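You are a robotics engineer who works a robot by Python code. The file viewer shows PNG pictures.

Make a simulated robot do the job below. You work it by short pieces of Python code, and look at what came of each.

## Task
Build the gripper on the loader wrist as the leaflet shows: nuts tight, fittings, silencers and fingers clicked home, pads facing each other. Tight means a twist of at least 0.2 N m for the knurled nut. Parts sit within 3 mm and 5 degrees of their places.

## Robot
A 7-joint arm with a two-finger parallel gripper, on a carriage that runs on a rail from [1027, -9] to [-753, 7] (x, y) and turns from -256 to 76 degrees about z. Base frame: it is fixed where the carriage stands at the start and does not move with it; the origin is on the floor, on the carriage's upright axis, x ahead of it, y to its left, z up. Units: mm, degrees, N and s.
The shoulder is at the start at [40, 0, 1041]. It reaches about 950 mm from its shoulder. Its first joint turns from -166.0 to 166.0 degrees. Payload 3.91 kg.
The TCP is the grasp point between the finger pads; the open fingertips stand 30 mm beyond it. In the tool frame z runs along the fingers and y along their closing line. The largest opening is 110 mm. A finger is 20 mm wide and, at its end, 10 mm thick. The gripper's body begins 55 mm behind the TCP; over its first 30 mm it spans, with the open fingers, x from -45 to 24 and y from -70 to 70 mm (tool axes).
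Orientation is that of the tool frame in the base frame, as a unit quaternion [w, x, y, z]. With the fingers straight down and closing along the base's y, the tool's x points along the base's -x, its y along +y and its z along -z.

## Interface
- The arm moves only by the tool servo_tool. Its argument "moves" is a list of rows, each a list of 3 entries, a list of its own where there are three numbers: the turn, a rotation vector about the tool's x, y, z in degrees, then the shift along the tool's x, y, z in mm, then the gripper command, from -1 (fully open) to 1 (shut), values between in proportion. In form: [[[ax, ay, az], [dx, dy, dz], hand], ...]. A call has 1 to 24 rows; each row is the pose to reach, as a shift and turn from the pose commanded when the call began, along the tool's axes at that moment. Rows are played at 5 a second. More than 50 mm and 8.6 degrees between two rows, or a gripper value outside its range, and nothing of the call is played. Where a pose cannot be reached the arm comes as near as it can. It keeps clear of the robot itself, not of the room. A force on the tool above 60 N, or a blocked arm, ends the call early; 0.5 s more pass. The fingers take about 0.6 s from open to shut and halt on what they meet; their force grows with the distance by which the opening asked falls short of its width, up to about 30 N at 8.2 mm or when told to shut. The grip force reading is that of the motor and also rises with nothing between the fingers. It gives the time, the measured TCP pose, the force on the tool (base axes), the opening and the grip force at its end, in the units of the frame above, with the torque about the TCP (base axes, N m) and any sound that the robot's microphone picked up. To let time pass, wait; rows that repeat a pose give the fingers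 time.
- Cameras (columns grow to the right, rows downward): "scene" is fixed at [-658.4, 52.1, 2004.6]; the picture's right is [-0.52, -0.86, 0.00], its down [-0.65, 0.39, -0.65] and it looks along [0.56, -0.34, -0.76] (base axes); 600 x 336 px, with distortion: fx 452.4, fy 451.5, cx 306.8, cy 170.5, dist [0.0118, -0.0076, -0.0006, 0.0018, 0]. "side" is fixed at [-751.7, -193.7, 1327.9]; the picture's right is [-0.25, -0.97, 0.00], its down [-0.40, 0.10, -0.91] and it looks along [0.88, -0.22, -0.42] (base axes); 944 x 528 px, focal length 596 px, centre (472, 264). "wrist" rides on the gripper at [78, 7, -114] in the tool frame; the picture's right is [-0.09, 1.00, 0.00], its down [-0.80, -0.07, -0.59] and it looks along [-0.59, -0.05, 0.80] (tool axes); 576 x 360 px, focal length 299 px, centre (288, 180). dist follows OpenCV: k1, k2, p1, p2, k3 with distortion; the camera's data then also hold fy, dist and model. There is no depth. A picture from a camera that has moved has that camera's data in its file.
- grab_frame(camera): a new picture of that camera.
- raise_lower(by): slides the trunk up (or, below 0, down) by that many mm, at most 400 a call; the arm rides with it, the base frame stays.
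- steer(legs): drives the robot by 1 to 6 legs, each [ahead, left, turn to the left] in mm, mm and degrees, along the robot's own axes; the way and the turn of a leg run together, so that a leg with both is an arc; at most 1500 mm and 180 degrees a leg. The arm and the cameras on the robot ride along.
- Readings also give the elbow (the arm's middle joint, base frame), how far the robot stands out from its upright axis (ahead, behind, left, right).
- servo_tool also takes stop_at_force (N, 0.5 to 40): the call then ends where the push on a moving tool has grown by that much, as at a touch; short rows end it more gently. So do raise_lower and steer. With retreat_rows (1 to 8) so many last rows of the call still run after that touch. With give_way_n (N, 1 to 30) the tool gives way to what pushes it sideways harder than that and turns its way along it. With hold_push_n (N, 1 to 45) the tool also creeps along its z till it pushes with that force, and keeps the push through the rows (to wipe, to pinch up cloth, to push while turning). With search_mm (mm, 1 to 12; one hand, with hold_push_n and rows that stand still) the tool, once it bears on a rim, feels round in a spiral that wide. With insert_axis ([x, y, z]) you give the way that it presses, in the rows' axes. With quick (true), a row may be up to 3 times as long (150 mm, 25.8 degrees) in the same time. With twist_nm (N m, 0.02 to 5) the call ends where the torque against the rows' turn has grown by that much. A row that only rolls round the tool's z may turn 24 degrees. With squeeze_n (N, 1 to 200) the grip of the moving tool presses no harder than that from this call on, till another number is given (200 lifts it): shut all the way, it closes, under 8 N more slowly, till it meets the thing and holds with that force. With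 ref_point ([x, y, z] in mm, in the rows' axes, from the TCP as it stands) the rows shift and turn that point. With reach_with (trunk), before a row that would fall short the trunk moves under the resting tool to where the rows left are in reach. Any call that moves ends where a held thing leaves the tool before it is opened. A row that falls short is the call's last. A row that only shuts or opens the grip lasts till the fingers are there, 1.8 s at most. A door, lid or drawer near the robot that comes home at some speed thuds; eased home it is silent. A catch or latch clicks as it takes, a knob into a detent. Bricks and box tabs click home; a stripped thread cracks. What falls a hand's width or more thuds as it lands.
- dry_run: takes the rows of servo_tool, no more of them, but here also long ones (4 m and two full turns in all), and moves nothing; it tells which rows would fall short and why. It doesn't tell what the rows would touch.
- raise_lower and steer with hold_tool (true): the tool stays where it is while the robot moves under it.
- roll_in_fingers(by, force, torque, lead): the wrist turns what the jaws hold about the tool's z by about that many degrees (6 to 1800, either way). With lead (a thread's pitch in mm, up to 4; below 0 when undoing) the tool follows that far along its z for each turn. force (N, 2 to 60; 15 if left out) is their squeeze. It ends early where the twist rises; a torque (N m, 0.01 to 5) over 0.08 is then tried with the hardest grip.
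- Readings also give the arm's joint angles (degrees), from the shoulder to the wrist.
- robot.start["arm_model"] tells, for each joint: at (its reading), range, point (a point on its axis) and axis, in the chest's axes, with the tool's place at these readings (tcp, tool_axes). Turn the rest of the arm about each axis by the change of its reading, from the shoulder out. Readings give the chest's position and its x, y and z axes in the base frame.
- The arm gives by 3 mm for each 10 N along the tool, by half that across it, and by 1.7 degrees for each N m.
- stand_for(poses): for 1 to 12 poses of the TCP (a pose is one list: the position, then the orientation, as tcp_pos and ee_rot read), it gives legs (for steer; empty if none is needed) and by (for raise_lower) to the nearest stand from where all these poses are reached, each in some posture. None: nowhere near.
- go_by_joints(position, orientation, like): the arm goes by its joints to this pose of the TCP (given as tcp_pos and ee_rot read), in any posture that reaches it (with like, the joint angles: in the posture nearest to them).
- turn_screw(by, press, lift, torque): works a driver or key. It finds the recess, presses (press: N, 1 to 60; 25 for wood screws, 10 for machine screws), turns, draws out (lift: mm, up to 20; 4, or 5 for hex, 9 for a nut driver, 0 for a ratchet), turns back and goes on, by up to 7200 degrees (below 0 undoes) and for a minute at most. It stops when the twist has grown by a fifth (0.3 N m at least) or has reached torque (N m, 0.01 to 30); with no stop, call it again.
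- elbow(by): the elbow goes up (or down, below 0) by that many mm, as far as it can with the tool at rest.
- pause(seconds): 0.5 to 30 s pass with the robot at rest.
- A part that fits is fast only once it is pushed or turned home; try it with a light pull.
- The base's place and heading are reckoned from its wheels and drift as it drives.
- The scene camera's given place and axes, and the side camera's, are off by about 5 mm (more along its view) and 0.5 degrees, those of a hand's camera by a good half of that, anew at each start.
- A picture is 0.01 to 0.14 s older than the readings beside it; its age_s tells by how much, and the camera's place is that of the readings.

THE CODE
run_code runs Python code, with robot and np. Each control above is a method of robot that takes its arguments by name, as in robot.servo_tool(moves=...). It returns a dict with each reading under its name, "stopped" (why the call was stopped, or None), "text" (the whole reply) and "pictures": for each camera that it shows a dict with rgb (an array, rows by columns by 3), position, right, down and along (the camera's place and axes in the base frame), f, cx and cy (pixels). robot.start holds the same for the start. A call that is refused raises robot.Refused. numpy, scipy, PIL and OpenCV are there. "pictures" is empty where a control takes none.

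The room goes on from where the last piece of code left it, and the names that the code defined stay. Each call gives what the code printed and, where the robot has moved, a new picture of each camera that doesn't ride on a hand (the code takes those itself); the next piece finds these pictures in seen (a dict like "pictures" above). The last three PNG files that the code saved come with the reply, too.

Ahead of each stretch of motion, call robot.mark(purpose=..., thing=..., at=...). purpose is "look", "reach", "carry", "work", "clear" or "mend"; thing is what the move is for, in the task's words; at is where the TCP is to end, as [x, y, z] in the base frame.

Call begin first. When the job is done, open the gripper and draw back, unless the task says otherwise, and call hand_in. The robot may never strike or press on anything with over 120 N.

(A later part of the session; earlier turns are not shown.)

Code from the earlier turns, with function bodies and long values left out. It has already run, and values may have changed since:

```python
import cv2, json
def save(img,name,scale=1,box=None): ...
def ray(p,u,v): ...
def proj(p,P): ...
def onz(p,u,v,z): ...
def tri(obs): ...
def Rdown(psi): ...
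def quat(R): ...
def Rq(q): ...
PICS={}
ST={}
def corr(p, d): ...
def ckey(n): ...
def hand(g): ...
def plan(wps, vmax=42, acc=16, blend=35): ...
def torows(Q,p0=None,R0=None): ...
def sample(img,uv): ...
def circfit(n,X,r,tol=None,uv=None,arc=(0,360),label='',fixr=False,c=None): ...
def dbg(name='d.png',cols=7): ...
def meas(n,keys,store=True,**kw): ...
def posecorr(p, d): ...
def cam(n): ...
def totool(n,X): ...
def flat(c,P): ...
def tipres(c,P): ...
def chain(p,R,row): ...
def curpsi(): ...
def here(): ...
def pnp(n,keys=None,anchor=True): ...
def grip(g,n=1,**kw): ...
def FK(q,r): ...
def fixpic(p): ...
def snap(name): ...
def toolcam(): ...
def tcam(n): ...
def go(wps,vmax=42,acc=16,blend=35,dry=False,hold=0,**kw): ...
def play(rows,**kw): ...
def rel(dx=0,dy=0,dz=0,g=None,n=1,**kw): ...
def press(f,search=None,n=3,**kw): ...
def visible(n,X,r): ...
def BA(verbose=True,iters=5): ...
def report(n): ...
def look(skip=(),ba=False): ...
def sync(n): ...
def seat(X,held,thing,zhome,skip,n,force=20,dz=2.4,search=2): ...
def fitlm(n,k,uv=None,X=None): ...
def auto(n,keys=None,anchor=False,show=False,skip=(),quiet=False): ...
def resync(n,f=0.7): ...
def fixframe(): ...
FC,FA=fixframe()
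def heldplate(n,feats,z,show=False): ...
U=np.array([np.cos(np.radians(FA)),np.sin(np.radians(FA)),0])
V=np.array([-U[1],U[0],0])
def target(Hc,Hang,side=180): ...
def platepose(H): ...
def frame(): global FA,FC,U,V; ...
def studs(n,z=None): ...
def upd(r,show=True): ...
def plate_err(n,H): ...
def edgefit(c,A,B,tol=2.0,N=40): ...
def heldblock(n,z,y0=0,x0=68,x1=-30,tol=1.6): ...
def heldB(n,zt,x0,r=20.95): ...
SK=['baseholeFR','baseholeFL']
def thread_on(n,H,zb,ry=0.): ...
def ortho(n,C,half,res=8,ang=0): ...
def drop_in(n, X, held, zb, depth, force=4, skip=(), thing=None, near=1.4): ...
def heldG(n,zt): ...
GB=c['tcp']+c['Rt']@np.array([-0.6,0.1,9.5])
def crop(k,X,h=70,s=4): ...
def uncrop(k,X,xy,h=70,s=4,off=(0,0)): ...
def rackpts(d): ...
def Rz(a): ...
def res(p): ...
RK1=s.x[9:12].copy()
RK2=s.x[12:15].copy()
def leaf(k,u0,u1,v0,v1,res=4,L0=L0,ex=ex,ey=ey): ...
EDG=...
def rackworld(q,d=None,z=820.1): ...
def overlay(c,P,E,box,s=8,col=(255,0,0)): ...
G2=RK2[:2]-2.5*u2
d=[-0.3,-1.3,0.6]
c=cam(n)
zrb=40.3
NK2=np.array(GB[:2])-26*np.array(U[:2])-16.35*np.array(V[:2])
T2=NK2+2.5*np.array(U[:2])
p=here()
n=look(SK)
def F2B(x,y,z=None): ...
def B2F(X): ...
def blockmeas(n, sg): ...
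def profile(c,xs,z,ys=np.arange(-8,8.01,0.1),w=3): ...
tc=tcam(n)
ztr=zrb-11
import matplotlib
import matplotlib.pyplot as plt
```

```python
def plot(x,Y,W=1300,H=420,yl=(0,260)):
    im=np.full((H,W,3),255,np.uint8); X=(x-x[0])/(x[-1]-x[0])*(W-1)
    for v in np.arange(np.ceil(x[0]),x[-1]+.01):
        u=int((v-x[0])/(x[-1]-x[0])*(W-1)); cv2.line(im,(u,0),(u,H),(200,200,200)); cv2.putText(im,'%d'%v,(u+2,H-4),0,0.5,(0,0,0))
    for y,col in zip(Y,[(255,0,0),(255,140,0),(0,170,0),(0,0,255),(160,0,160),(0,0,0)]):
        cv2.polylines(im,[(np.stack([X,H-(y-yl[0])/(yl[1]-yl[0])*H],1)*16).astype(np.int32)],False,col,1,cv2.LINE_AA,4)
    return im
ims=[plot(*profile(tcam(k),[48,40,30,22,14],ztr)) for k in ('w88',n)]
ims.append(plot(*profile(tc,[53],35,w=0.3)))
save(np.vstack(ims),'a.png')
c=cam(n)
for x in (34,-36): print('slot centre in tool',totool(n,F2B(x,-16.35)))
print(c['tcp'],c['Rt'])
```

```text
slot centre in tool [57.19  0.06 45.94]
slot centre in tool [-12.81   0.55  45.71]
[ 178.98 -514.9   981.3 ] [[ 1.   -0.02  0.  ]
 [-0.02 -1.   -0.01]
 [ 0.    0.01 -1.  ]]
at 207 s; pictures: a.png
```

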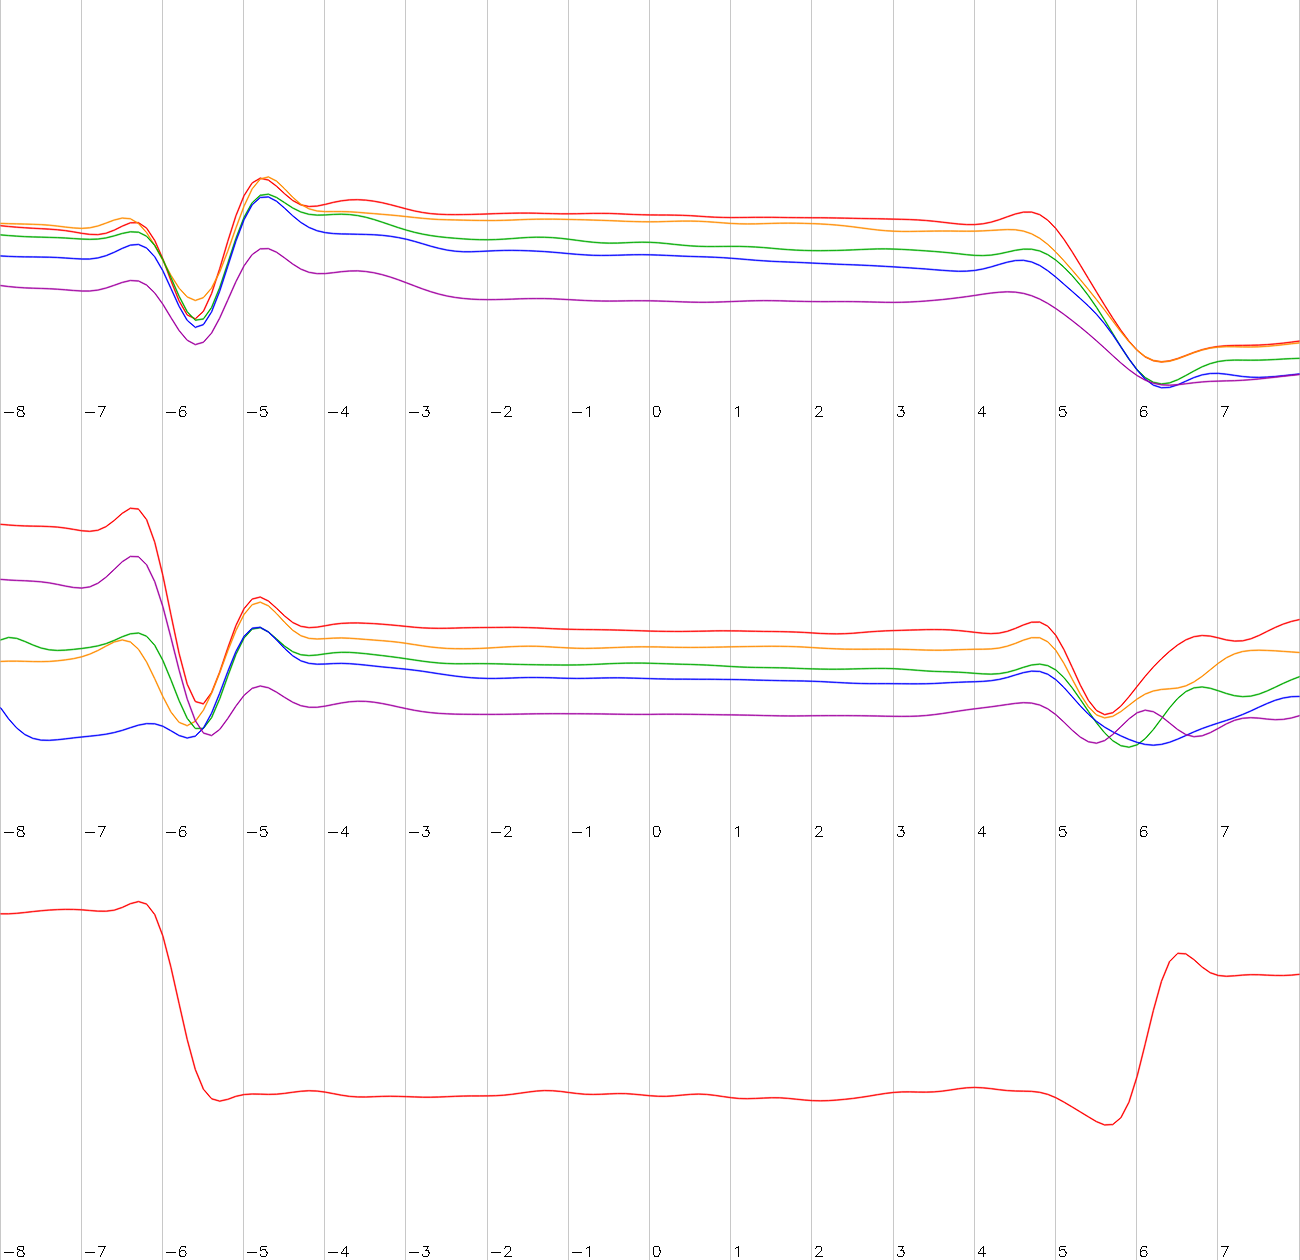

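```python
def sloterr(n,sg,xend,y0=0.02,yaw=0.0,quiet=True):
    import io,contextlib
    with contextlib.redirect_stdout(io.StringIO()) as buf: o=blockmeas(n,sg)
    if not quiet: print(buf.getvalue())
    def line(k): (a,b,e)=o[k]; s=(a[1]-b[1])/(a[0]-b[0]); return np.array([a[1]-s*a[0],s])
    A,Bo,Cs=line('outer'),line('opp'),line('oppslot')
    sl=np.mean([A[1],Bo[1],Cs[1]]); yc=(A[0]+A[1]*14+Bo[0]+Bo[1]*14)/2-sl*14
    xo=np.mean([o['end'][0][0]-34,o['end'][1][0]-34,o['oppend'][0][0]-44,o['oppend'][1][0]-44,o['oppend2'][0][0]+34,o['oppend2'][1][0]+34])
    f=totool(n,F2B(-sg*(30+xo),-sg*(-16.3+yc+sl*30))); b=totool(n,F2B(-sg*(-40+xo),-sg*(-16.3+yc-sl*40)))
    ef=f[1]-(y0+yaw*f[0]); eb=b[1]-(y0+yaw*b[0]); dx=f[0]-xend
    print('   slot: far err %.2f near err %.2f dx %.2f rim z %.2f %.2f  (yc %.2f slope %.2f deg, width %.2f)'%(ef,eb,dx,f[2],b[2],yc,np.degrees(sl),Bo[0]+Bo[1]*14-A[0]-A[1]*14))
    return ef,eb,dx,(f[2]+b[2])/2
ef,eb,dx,zr=sloterr(n,-1,53.6)
g=zr-zrb
play([[[0,0,0],[0.7*dx,0,z],1] for z in (0.5*(g-1.6),g-1.6)])
n=look(SK+['baseholeNL']); ef,eb,dx,zr=sloterr(n,-1,53.6,quiet=False)
```

```text
slot: far err -0.15 near err 0.10 dx -0.74 rim z 45.93 45.69  (yc 0.27 slope -0.20 deg, width 56.15)
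t 207.5 tcp [ 177.6 -515.9  978.1] psi -0.92 tilt 0.36 F [-0.3, 0.1, -1.0] T [0.0, -0.01, 0.04] gap 10.6 gf 29.6 stop: 
   rows 2 read-cmd [-0.7  -0.18  1.16] rot [-0.34 -0.11 -0.06]
   used ['ft2', 'ft3'] rejected []
   w90 true [ 178.45 -515.    978.06] true-read [ 0.54 -0.81  0.11] [-0.03 -0.01 -0.03] true-cmd [0.15 0.72 1.12] [-0.37 -0.12 -0.13] rms 0.05 []
    outer [ 40.   -28.18] [-12.   -28.03] 0.08
    opp [40.   28.21] [-40.    28.36] 0.07
    oppslot [40.   22.36] [-30.   22.5] 0.05
    oppin [42.   10.29] [18.   10.28] 0.07
    end [ 33.72 -20.5 ] [ 33.6 -12. ] 0.06
    oppend [43.66 20.5 ] [43.78 12.  ] 0.05
    oppend2 [-34.15  20.5 ] [-34.47  12.  ] 0.04

   slot: far err -0.06 near err 0.30 dx -0.13 rim z 42.63 42.47  (yc 0.11 slope -0.13 deg, width 56.37)
at 208 s; pictures: scene, side
```

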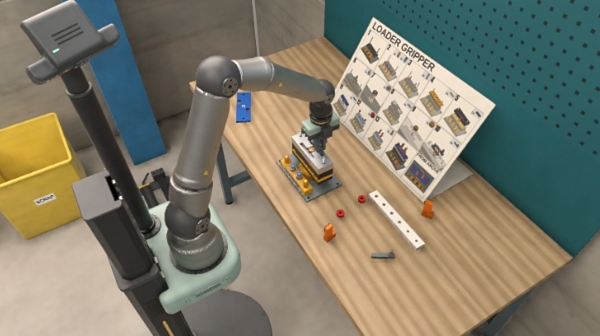

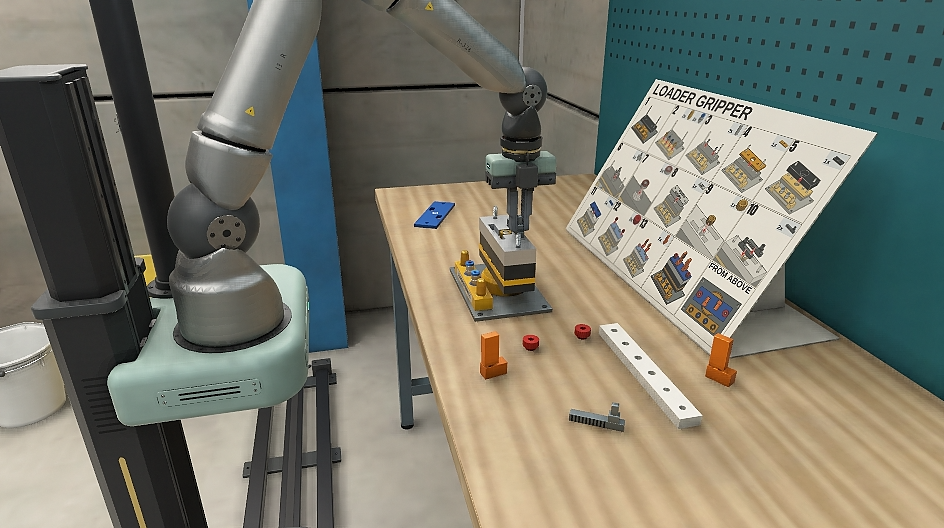

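```python
def rack_in(n,ef,eb,dx,zr,zrb,k=0.65):
    th=(ef-eb)/69.; y=eb+16*th; g=zr-zrb; D=zr-30
    zz=[0.4]+list(np.arange(1.4,g+2.3,1.1)); zz+=list(np.linspace(zz[-1],D-2,3)[1:]); zz+=[D-0.8,D+0.4,D+1.6,D+2.8]
    return play([[[0,0,k*np.degrees(th)],[k*dx,k*y,z],1] for z in zz],stop_at_force=3)
r=rack_in(n,ef,eb,dx,zr,zrb)
n=look(SK+['baseholeNL']); ef,eb,dx,zr=sloterr(n,-1,53.6); print('depth',zrb-zr)
save(PICS[n]['rgb'],'b.png',6,(200,0,370,190))
```

```text
t 209.9 tcp [ 178.4 -516.2  965.9] psi -0.92 tilt 0.36 F [-1.3, -0.4, 0.5] T [0.01, -0.01, -0.03] gap 10.6 gf 30.1 stop: stopped in row 10: the force on the tool changed by as much as was asked; t
   rows 10 read-cmd [ 0.19 -0.34  0.  ] rot [-0.34 -0.11 -0.26]
   used ['ft2', 'ft3'] rejected []
   w91 true [ 178.63 -515.42  966.33] true-read [0.15 0.5  0.22] [ 0.02  0.01 -0.03] true-cmd [0.42 0.44 0.43] [-0.28 -0.09 -0.29] rms 0.04 []
   slot: far err -0.18 near err 0.13 dx -0.19 rim z 30.87 30.76  (yc -0.03 slope -0.14 deg, width 56.40)
depth 9.48692977070202
at 210 s; pictures: scene, side, b.png
```

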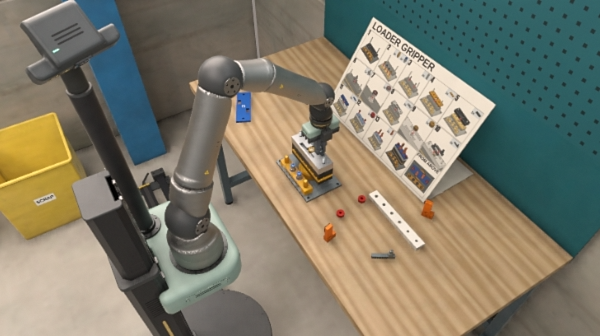

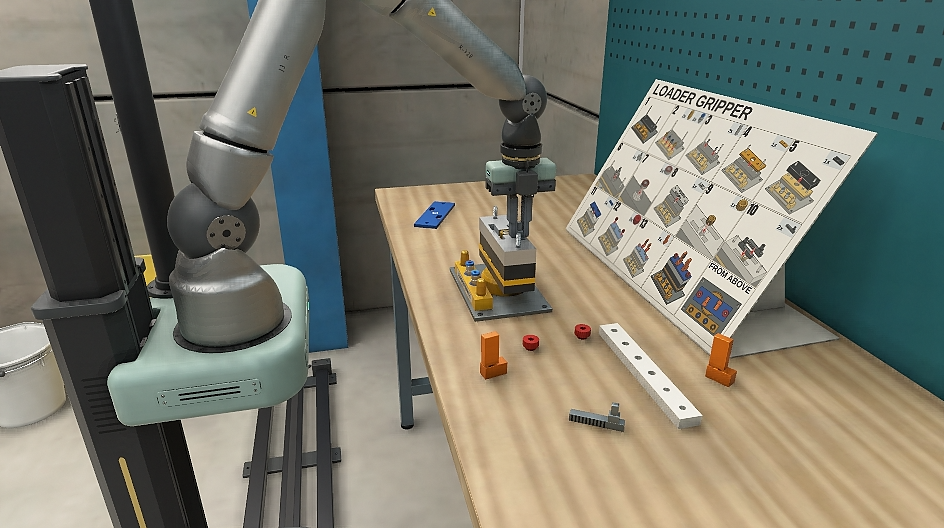

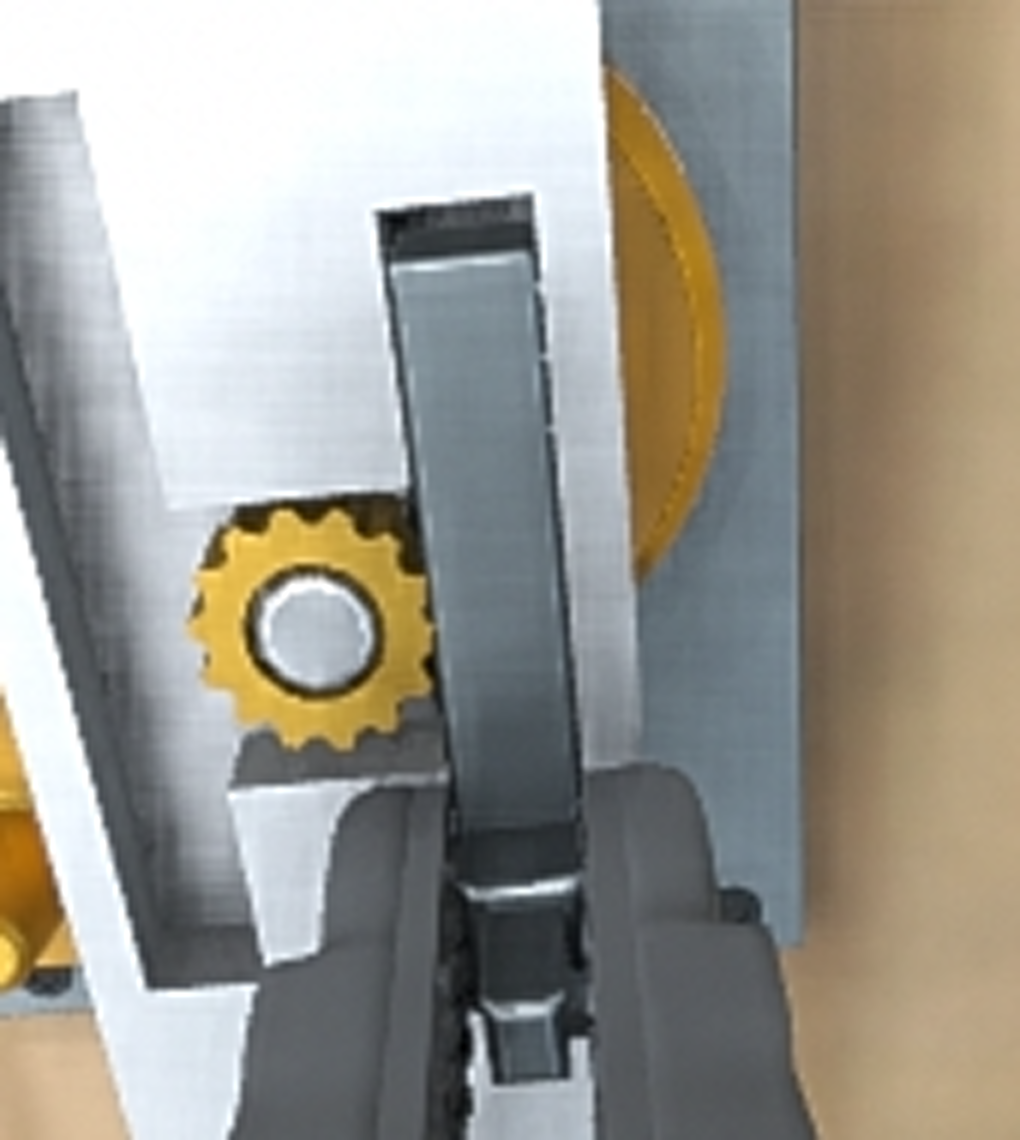

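```python
resync(n,0.6)
robot.mark(purpose='clear',thing='rack',at=[178.6,-515.5,995.])
play([[[0,0,0],[0,0,0],hand(17)],[[0,0,0],[0,0,-2],hand(20)],[[0,0,0],[0,0,-14],hand(22)],[[0,0,0],[0,0,-32],hand(25)]])
nr2=look(SK+['baseholeNL']); resync(nr2,0.6)
P=rackworld([*F2B(-26,-16.3)[:2],FA+180],z=924.2)
save(overlay(cam(nr2),P,EDG,(235,10,325,170),6),'b.png')
u1=Rz(RK1[2])[:2,0]; G1=RK1[:2]-2.5*u1
robot.mark(purpose='reach',thing='rack',at=[float(G1[0]),float(G1[1]),861.])
go([(150,-517,1015,4,25),(G1[0]+40,G1[1],975,RK1[2]+180-4,25),(G1[0],G1[1],925,RK1[2]+180,25),(G1[0],G1[1],884,RK1[2]+180,25,30)])
n=look(SK)
save(overlay(cam(n),rackworld(RK1),EDG,(250,20,320,165),7),'a.png')
save(PICS[n]['rgb'],'c.png',2)
```

```text
t 211.4 tcp [ 176.8 -517.   997.9] psi -0.34 tilt 0.26 F [-0.4, 0.2, 0.7] T [0.02, 0.02, -0.03] gap 24.6 gf 0.1 stop: 
   rows 4 read-cmd [-1.63 -1.49 -0.26] rot [-0.06 -0.06  0.49]
   used ['ft2', 'ft3'] rejected []
   w92 true [ 178.28 -516.28  998.75] true-read [0.38 0.3  0.28] [ 0.02 -0.01 -0.01] true-cmd [-0.16 -0.77  0.59] [-0.05 -0.06  0.44] rms 0.03 []
t 214.6 tcp [-205.8 -516.5  883.6] psi 57.23 tilt 0.32 F [0.7, 0.2, -0.5] T [0.0, -0.04, -0.01] gap 24.6 gf 0.1 stop: 
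   rows 14 read-cmd [-2.18  2.06 -0.4 ] rot [ 0.31 -0.09 -0.26]
   used [] rejected []
at 215 s; pictures: scene, side, b.png, a.png, c.png
```

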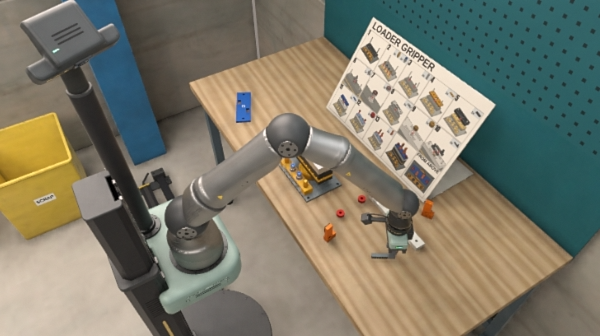

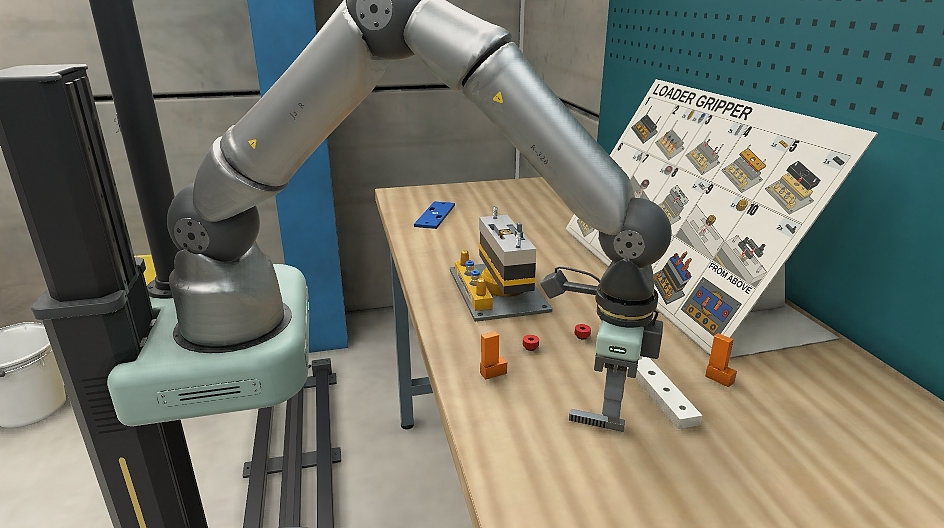

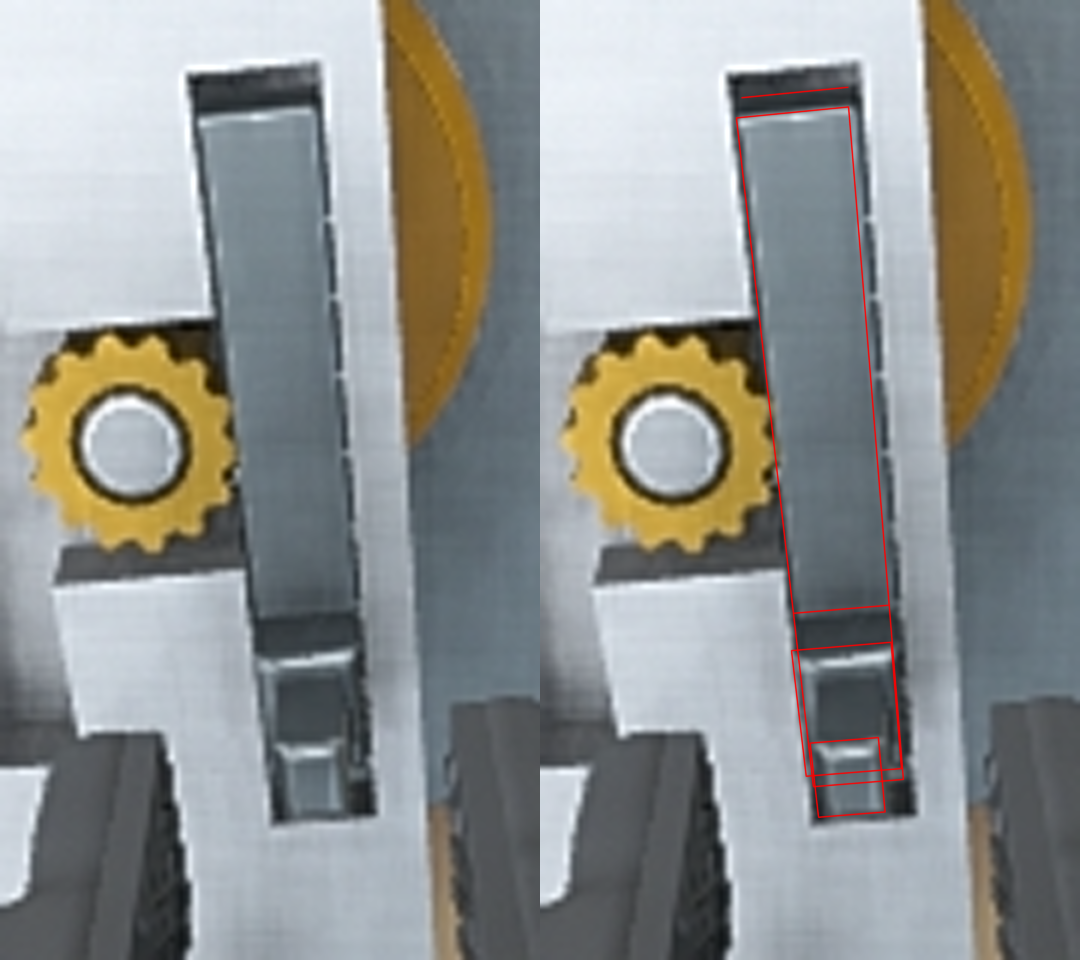

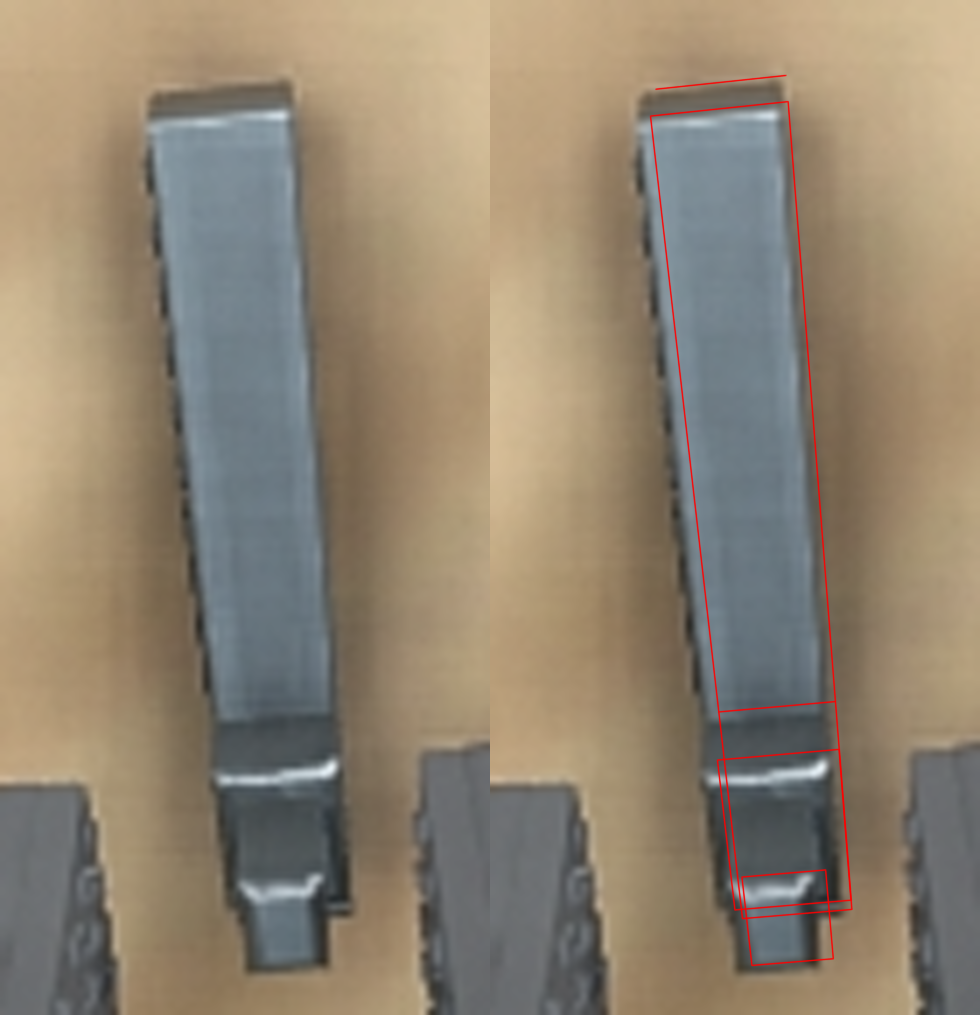

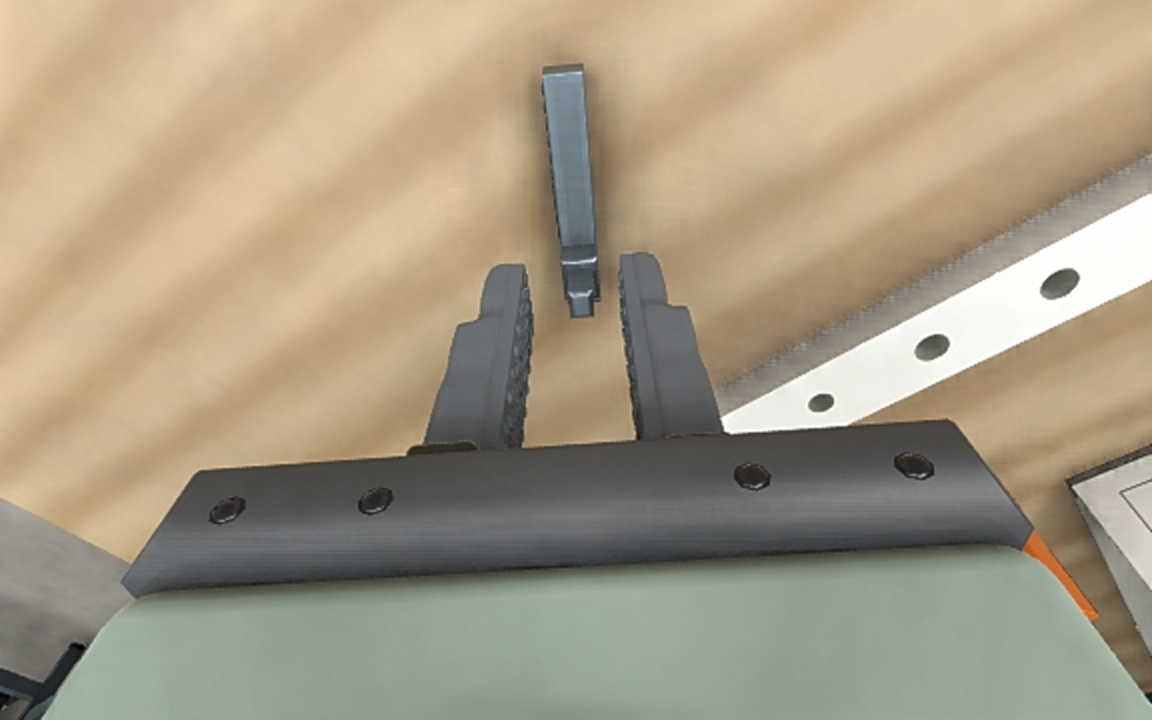

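```python
def rackfit(n,q):
    c=cam(n); q=np.array(q,float)
    for it in range(2):
        R_=Rz(q[2]); o=np.array([q[0],q[1],820.1]); W_=lambda v:R_@np.array(v,float)+o; L_=lambda X:R_.T@(X-o)
        ys=np.arange(-8,8.01,0.1); yc=[]
        for x in (-48,-38,-28,-16):
            gx,gy=np.meshgrid(np.linspace(x-4,x+4,17),ys); Pw=np.stack([gx,gy,np.full(gx.shape,11.)],-1)@R_.T+o
            I=sample(c['rgb'],proj(c,Pw.reshape(-1,3)).reshape(*gx.shape,2)); B=I[...,2].mean(1); G=np.gradient(B)
            lo=ys<-3; hi=ys>3
            yc.append((ys[lo][G[lo].argmax()]+ys[hi][G[hi].argmin()])/2)
        s,y0=np.polyfit([-48,-38,-28,-16],yc,1)
        A,B,e=edgefit(c,W_([-55.8,-4+y0,11]),W_([-55.8,4+y0,11]),1.5); dx=L_((A+B)/2)[0]+55.5
        q[:2]=W_([dx,y0,0])[:2]; q[2]+=np.degrees(s); print('   ',np.round(yc,2),round(dx,2),q.round(2))
    return q
RK1=rackfit(n,RK1); u1=Rz(RK1[2])[:2,0]; G1=RK1[:2]-2.5*u1
t=totool(n,[*G1,861.0]); c=cam(n); dpsi=(RK1[2]+180)-np.degrees(np.arctan2(c['Rt'][1,0],c['Rt'][0,0])); print(t,dpsi)
play([[[0,0,-dpsi*k],[0.8*t[0]*k,0.8*t[1]*k,t[2]*f],hand(g)] for k,f,g in ((0.6,0.3,22),(1,0.7,19),(1,1,19))])
n=look(SK); c=cam(n); RK1=rackfit(n,RK1); u1=Rz(RK1[2])[:2,0]; G1=RK1[:2]-2.5*u1; print(c['tcp'],totool(n,[*G1,861.0]))
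save(overlay(c,rackworld(RK1),EDG,(245,20,325,185),6),'a.png')
```

```text
[-0.9  -0.95 -1.   -1.1 ] -0.29 [-205.81 -519.78 -122.87]
    [-0.   -0.   -0.   -0.05] 0.01 [-205.87 -519.76 -122.95]
[-0.83  1.43 22.4 ] -0.14099157900916737
t 215.5 tcp [-203.1 -520.2  862.2] psi 57.23 tilt 0.32 F [0.1, -0.2, -1.0] T [-0.03, -0.02, -0.01] gap 18.5 gf 0.1 stop: 
   rows 3 read-cmd [-0.09 -0.47  0.6 ] rot [ 0.31 -0.09 -0.12]
   used [] rejected []
    [1.35 1.35 1.3  1.3 ] 0.19 [-204.91 -520.61 -123.06]
    [-0.   -0.05 -0.   -0.  ] -0.0 [-204.9  -520.61 -123.03]
[-203.67 -519.75  862.16] [ 1.1  -0.56  1.17]
at 216 s; pictures: scene, side, a.png
```

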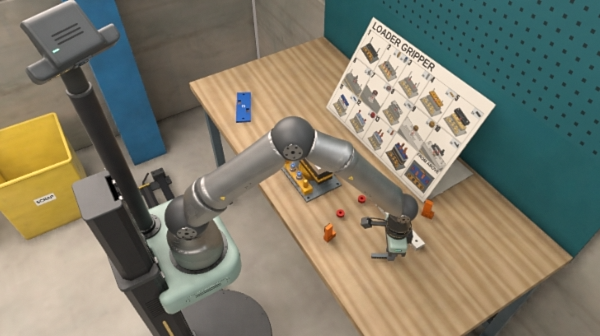

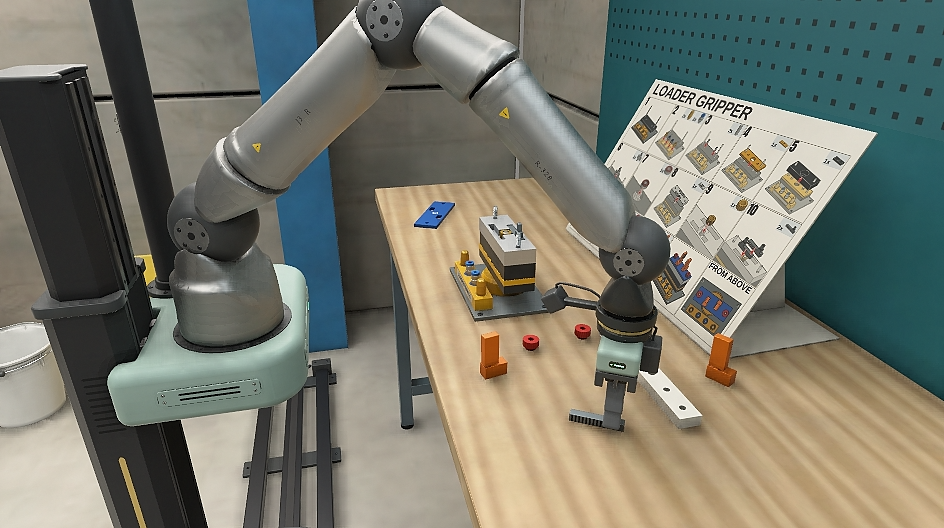

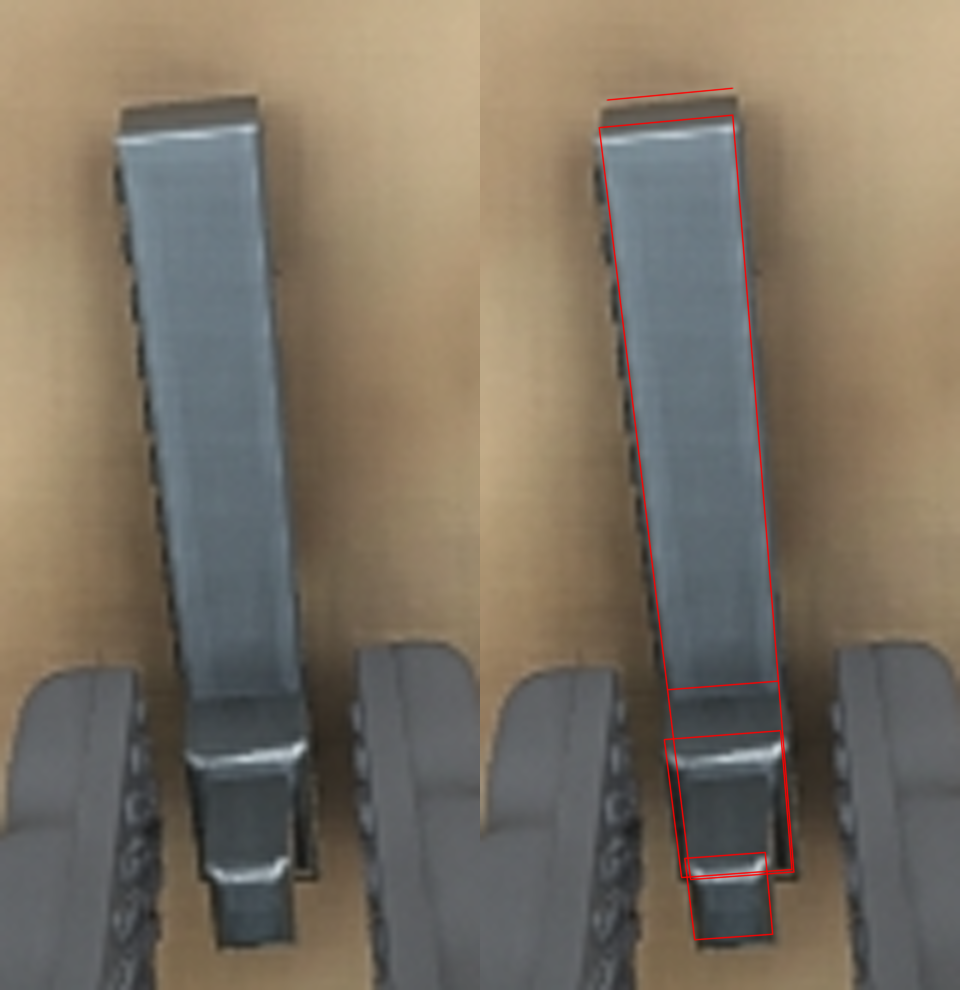

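```python
d=[0.6,-0.4,0.8]
play([[[0,0,0],d,hand(15.5)]]+[[[0,0,0],d,1]]*3)
ng=look(SK); c=cam(ng); zrb=c['tcp'][2]-820.1; print(c['tcp'],zrb)
assert 9.5<ST['r']['finger_gap']<11.5
T1=F2B(26-2.8,16.3)[:2]
robot.mark(purpose='carry',thing='rack',at=[float(T1[0]),float(T1[1]),966.])
p=here()
go([(p[0],p[1],885,None,0,14),(-130,-512,965,82,0),(60,-490,1020,140,0),(T1[0],T1[1],1018,FA+180,0),(T1[0],T1[1],935.55+5+zrb,FA+180,0,16)],vmax=34,acc=12,blend=25)
n=look(SK)
save(PICS[n]['rgb'],'b.png',6,(200,0,370,180))
ztr=zrb-11; tc=tcam(n)
save(np.vstack([plot(*profile(tcam(k),[48,40,30,22,14],ztr)) for k in (ng,n)]),'a.png')
print('end',edgefit(tcam(ng),[53.5,-4,ztr],[53.5,4,ztr],1.5),edgefit(tc,[53.5,-4,ztr],[53.5,4,ztr],1.5))
ef,eb,dx,zr=sloterr(n,1,53.6,quiet=False)
```

```text
t 216.4 tcp [-202.3 -519.1  861.7] psi 57.23 tilt 0.36 F [-0.5, -0.3, 2.1] T [0.07, -0.05, 0.01] gap 10.2 gf 29.6 stop: 
   | mean force: [-0.1, -0.49, 2.03]
   rows 4 read-cmd [ 0.72 -0.09  0.9 ] rot [ 0.27 -0.25 -0.12]
   used [] rejected []
[-202.39 -518.32  861.77] 41.67198502536519
t 221.0 tcp [ 224.5 -484.2  983.3] psi 179.43 tilt 0.11 F [0.1, -0.6, -1.6] T [0.03, -0.01, 0.01] gap 10.2 gf 29.9 stop: 
   rows 21 read-cmd [-1.33 -0.67  1.08] rot [ 0.    0.11 -0.02]
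   used ['ft2', 'ft3'] rejected []
   w96 true [ 224.87 -483.86  982.66] true-read [-0.04  0.34 -0.24] [ 0.01  0.01 -0.  ] true-cmd [-0.95 -0.33  0.44] [ 0.05  0.08 -0.01] rms 0.03 []
end (array([53.17, -4.  , 30.67]), array([53.29,  4.  , 30.67]), np.float64(0.06453847041867257)) (array([52.76, -4.  , 30.67]), array([52.89,  4.  , 30.67]), np.float64(0.026076037108228867))
    outer [ 40.   -28.11] [-12.   -27.85] 0.08
    opp [40.   28.22] [-40.    28.55] 0.06
    oppslot [40.  22.5] [-30.    22.64] 0.09
    oppin [42.   10.37] [18.   10.43] 0.05
    end [ 34.04 -20.5 ] [ 34.15 -12.  ] 0.06
    oppend [44.19 20.5 ] [44.14 12.  ] 0.05
    oppend2 [-34.   20.5] [-33.8  12. ] 0.08

   slot: far err 0.15 near err -0.09 dx -1.30 rim z 47.19 47.08  (yc 0.23 slope -0.21 deg, width 56.31)
at 221 s; pictures: scene, side, b.png, a.png
```

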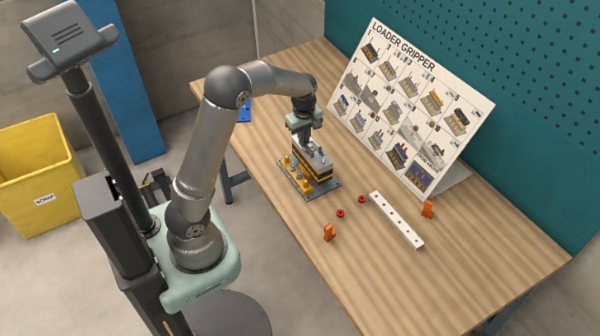

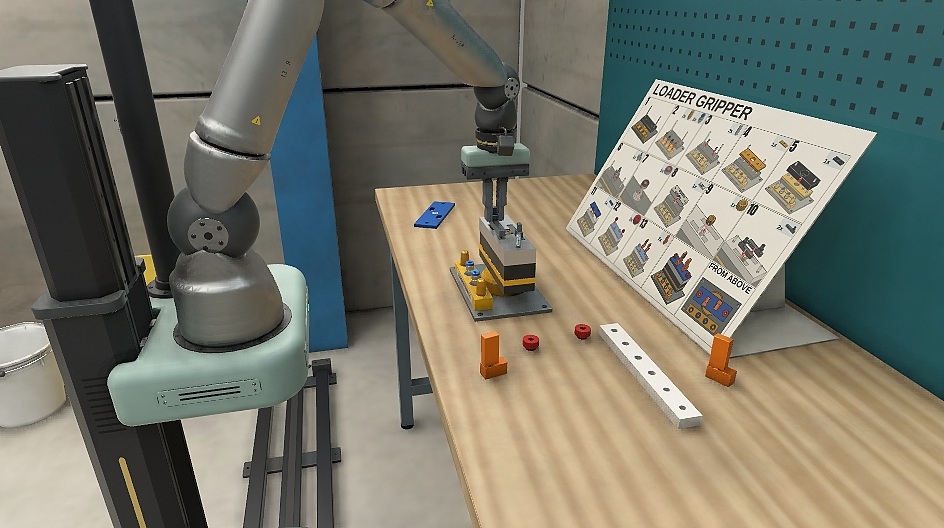

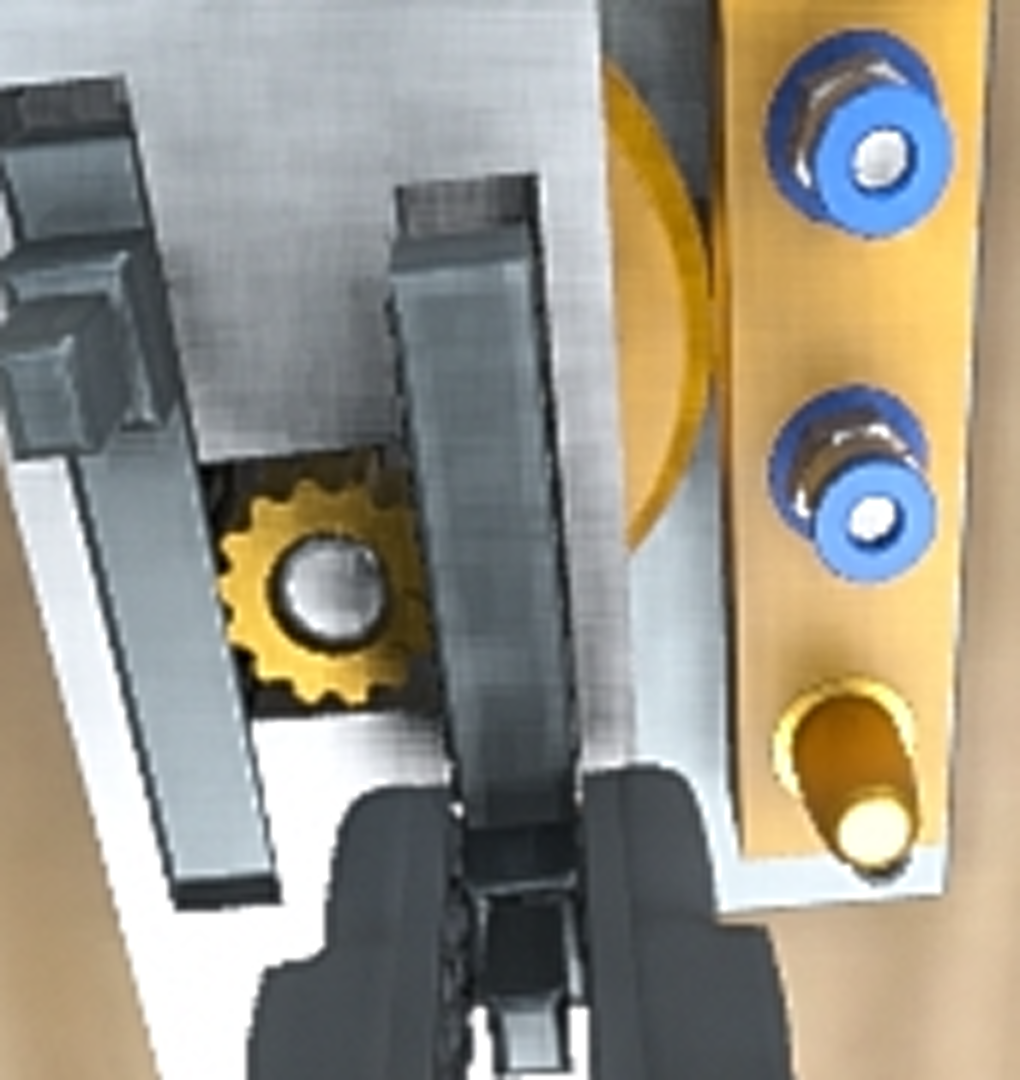

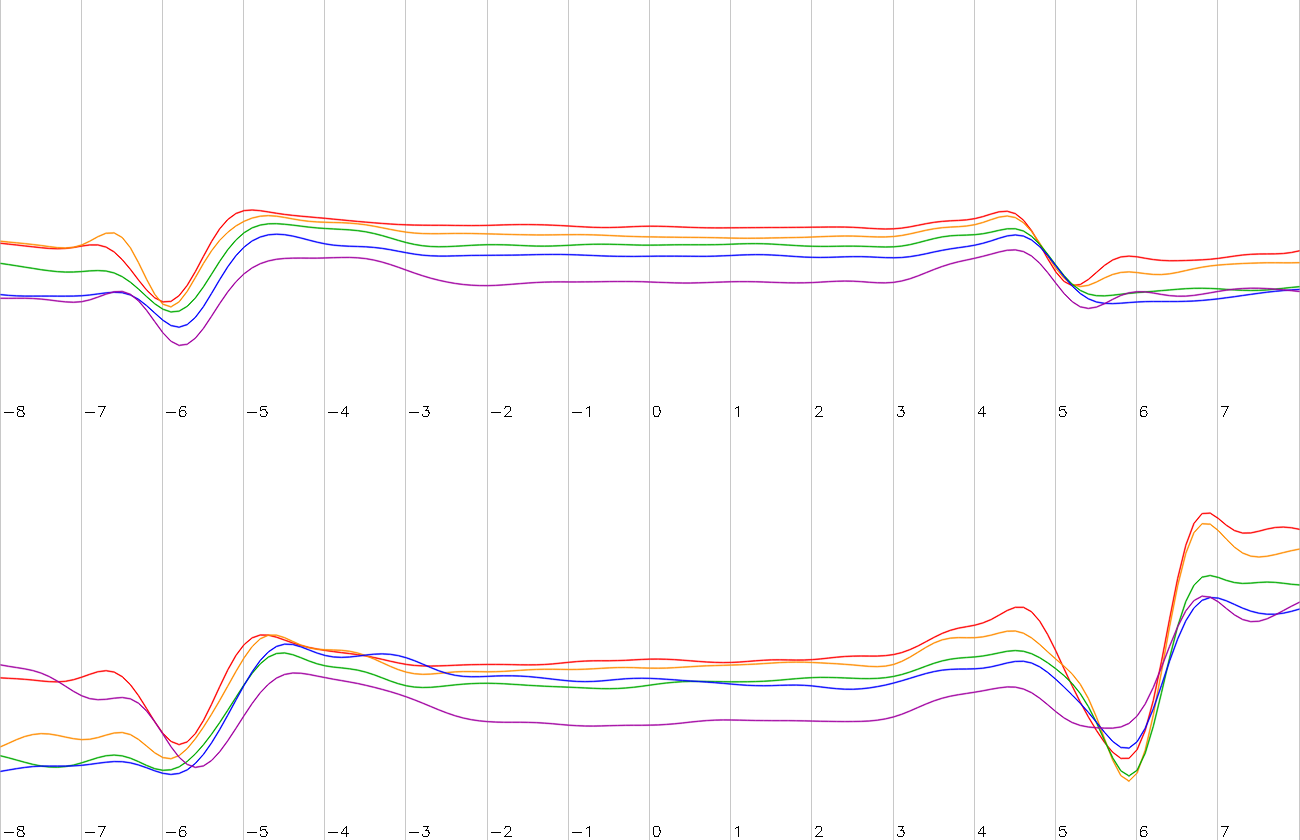

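```python
HK=dict(xend=52.95,y0=0.02,yaw=-0.0035)
ef,eb,dx,zr=sloterr(n,1,**HK); g=zr-zrb; th=(ef-eb)/69.; y=eb+16*th
play([[[0,0,0.8*np.degrees(th)],[0.7*dx,0.7*y,z],1] for z in (0.5*(g-1.7),g-1.7)])
n=look(SK); ef,eb,dx,zr=sloterr(n,1,**HK)
if max(abs(ef),abs(eb))<0.75:
    r=rack_in(n,ef,eb,dx,zr,zrb)
    n=look(SK); ef,eb,dx,zr=sloterr(n,1,**HK); print('depth',zrb-zr)
save(PICS[n]['rgb'],'b.png',6,(190,0,370,190))
```

```text
slot: far err 0.34 near err -0.15 dx -0.65 rim z 47.19 47.08  (yc 0.23 slope -0.21 deg, width 56.31)
t 221.8 tcp [ 227.  -483.8  977.6] psi 178.97 tilt 0.26 F [0.7, 0.0, 0.1] T [0.01, -0.01, -0.03] gap 10.2 gf 30.0 stop: 
   rows 2 read-cmd [ 0.72 -0.23 -0.86] rot [ 0.23  0.11 -0.15]
   used ['ft2', 'ft3'] rejected []
   w97 true [ 225.98 -484.41  977.13] true-read [-0.69 -0.19 -0.15] [-0.01  0.03 -0.03] true-cmd [-0.3  -0.84 -1.33] [ 0.21  0.11 -0.23] rms 0.05 []
   slot: far err 0.42 near err 0.72 dx 0.47 rim z 41.69 41.55  (yc 0.01 slope -0.12 deg, width 56.08)
t 223.9 tcp [ 225.8 -483.9  966.5] psi 178.97 tilt 0.16 F [0.0, 0.0, -0.2] T [0.02, 0.04, -0.03] gap 10.2 gf 29.9 stop: stopped in row 8: the force on the tool changed by as much as was asked; th
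   rows 8 read-cmd [-0.18 -0.76  0.  ] rot [ 0.12  0.11 -0.31]
   used ['ft2', 'ft3'] rejected []
   w98 true [ 225.75 -483.53  966.09] true-read [ 0.16  0.7  -0.23] [ 0.02  0.01 -0.04] true-cmd [-0.23 -0.39 -0.41] [ 0.16  0.12 -0.37] rms 0.05 []
   slot: far err -0.65 near err -0.38 dx 0.16 rim z 30.65 30.50  (yc 0.29 slope -0.12 deg, width 56.21)
depth 11.096636195065564
at 224 s; pictures: scene, side, b.png
```

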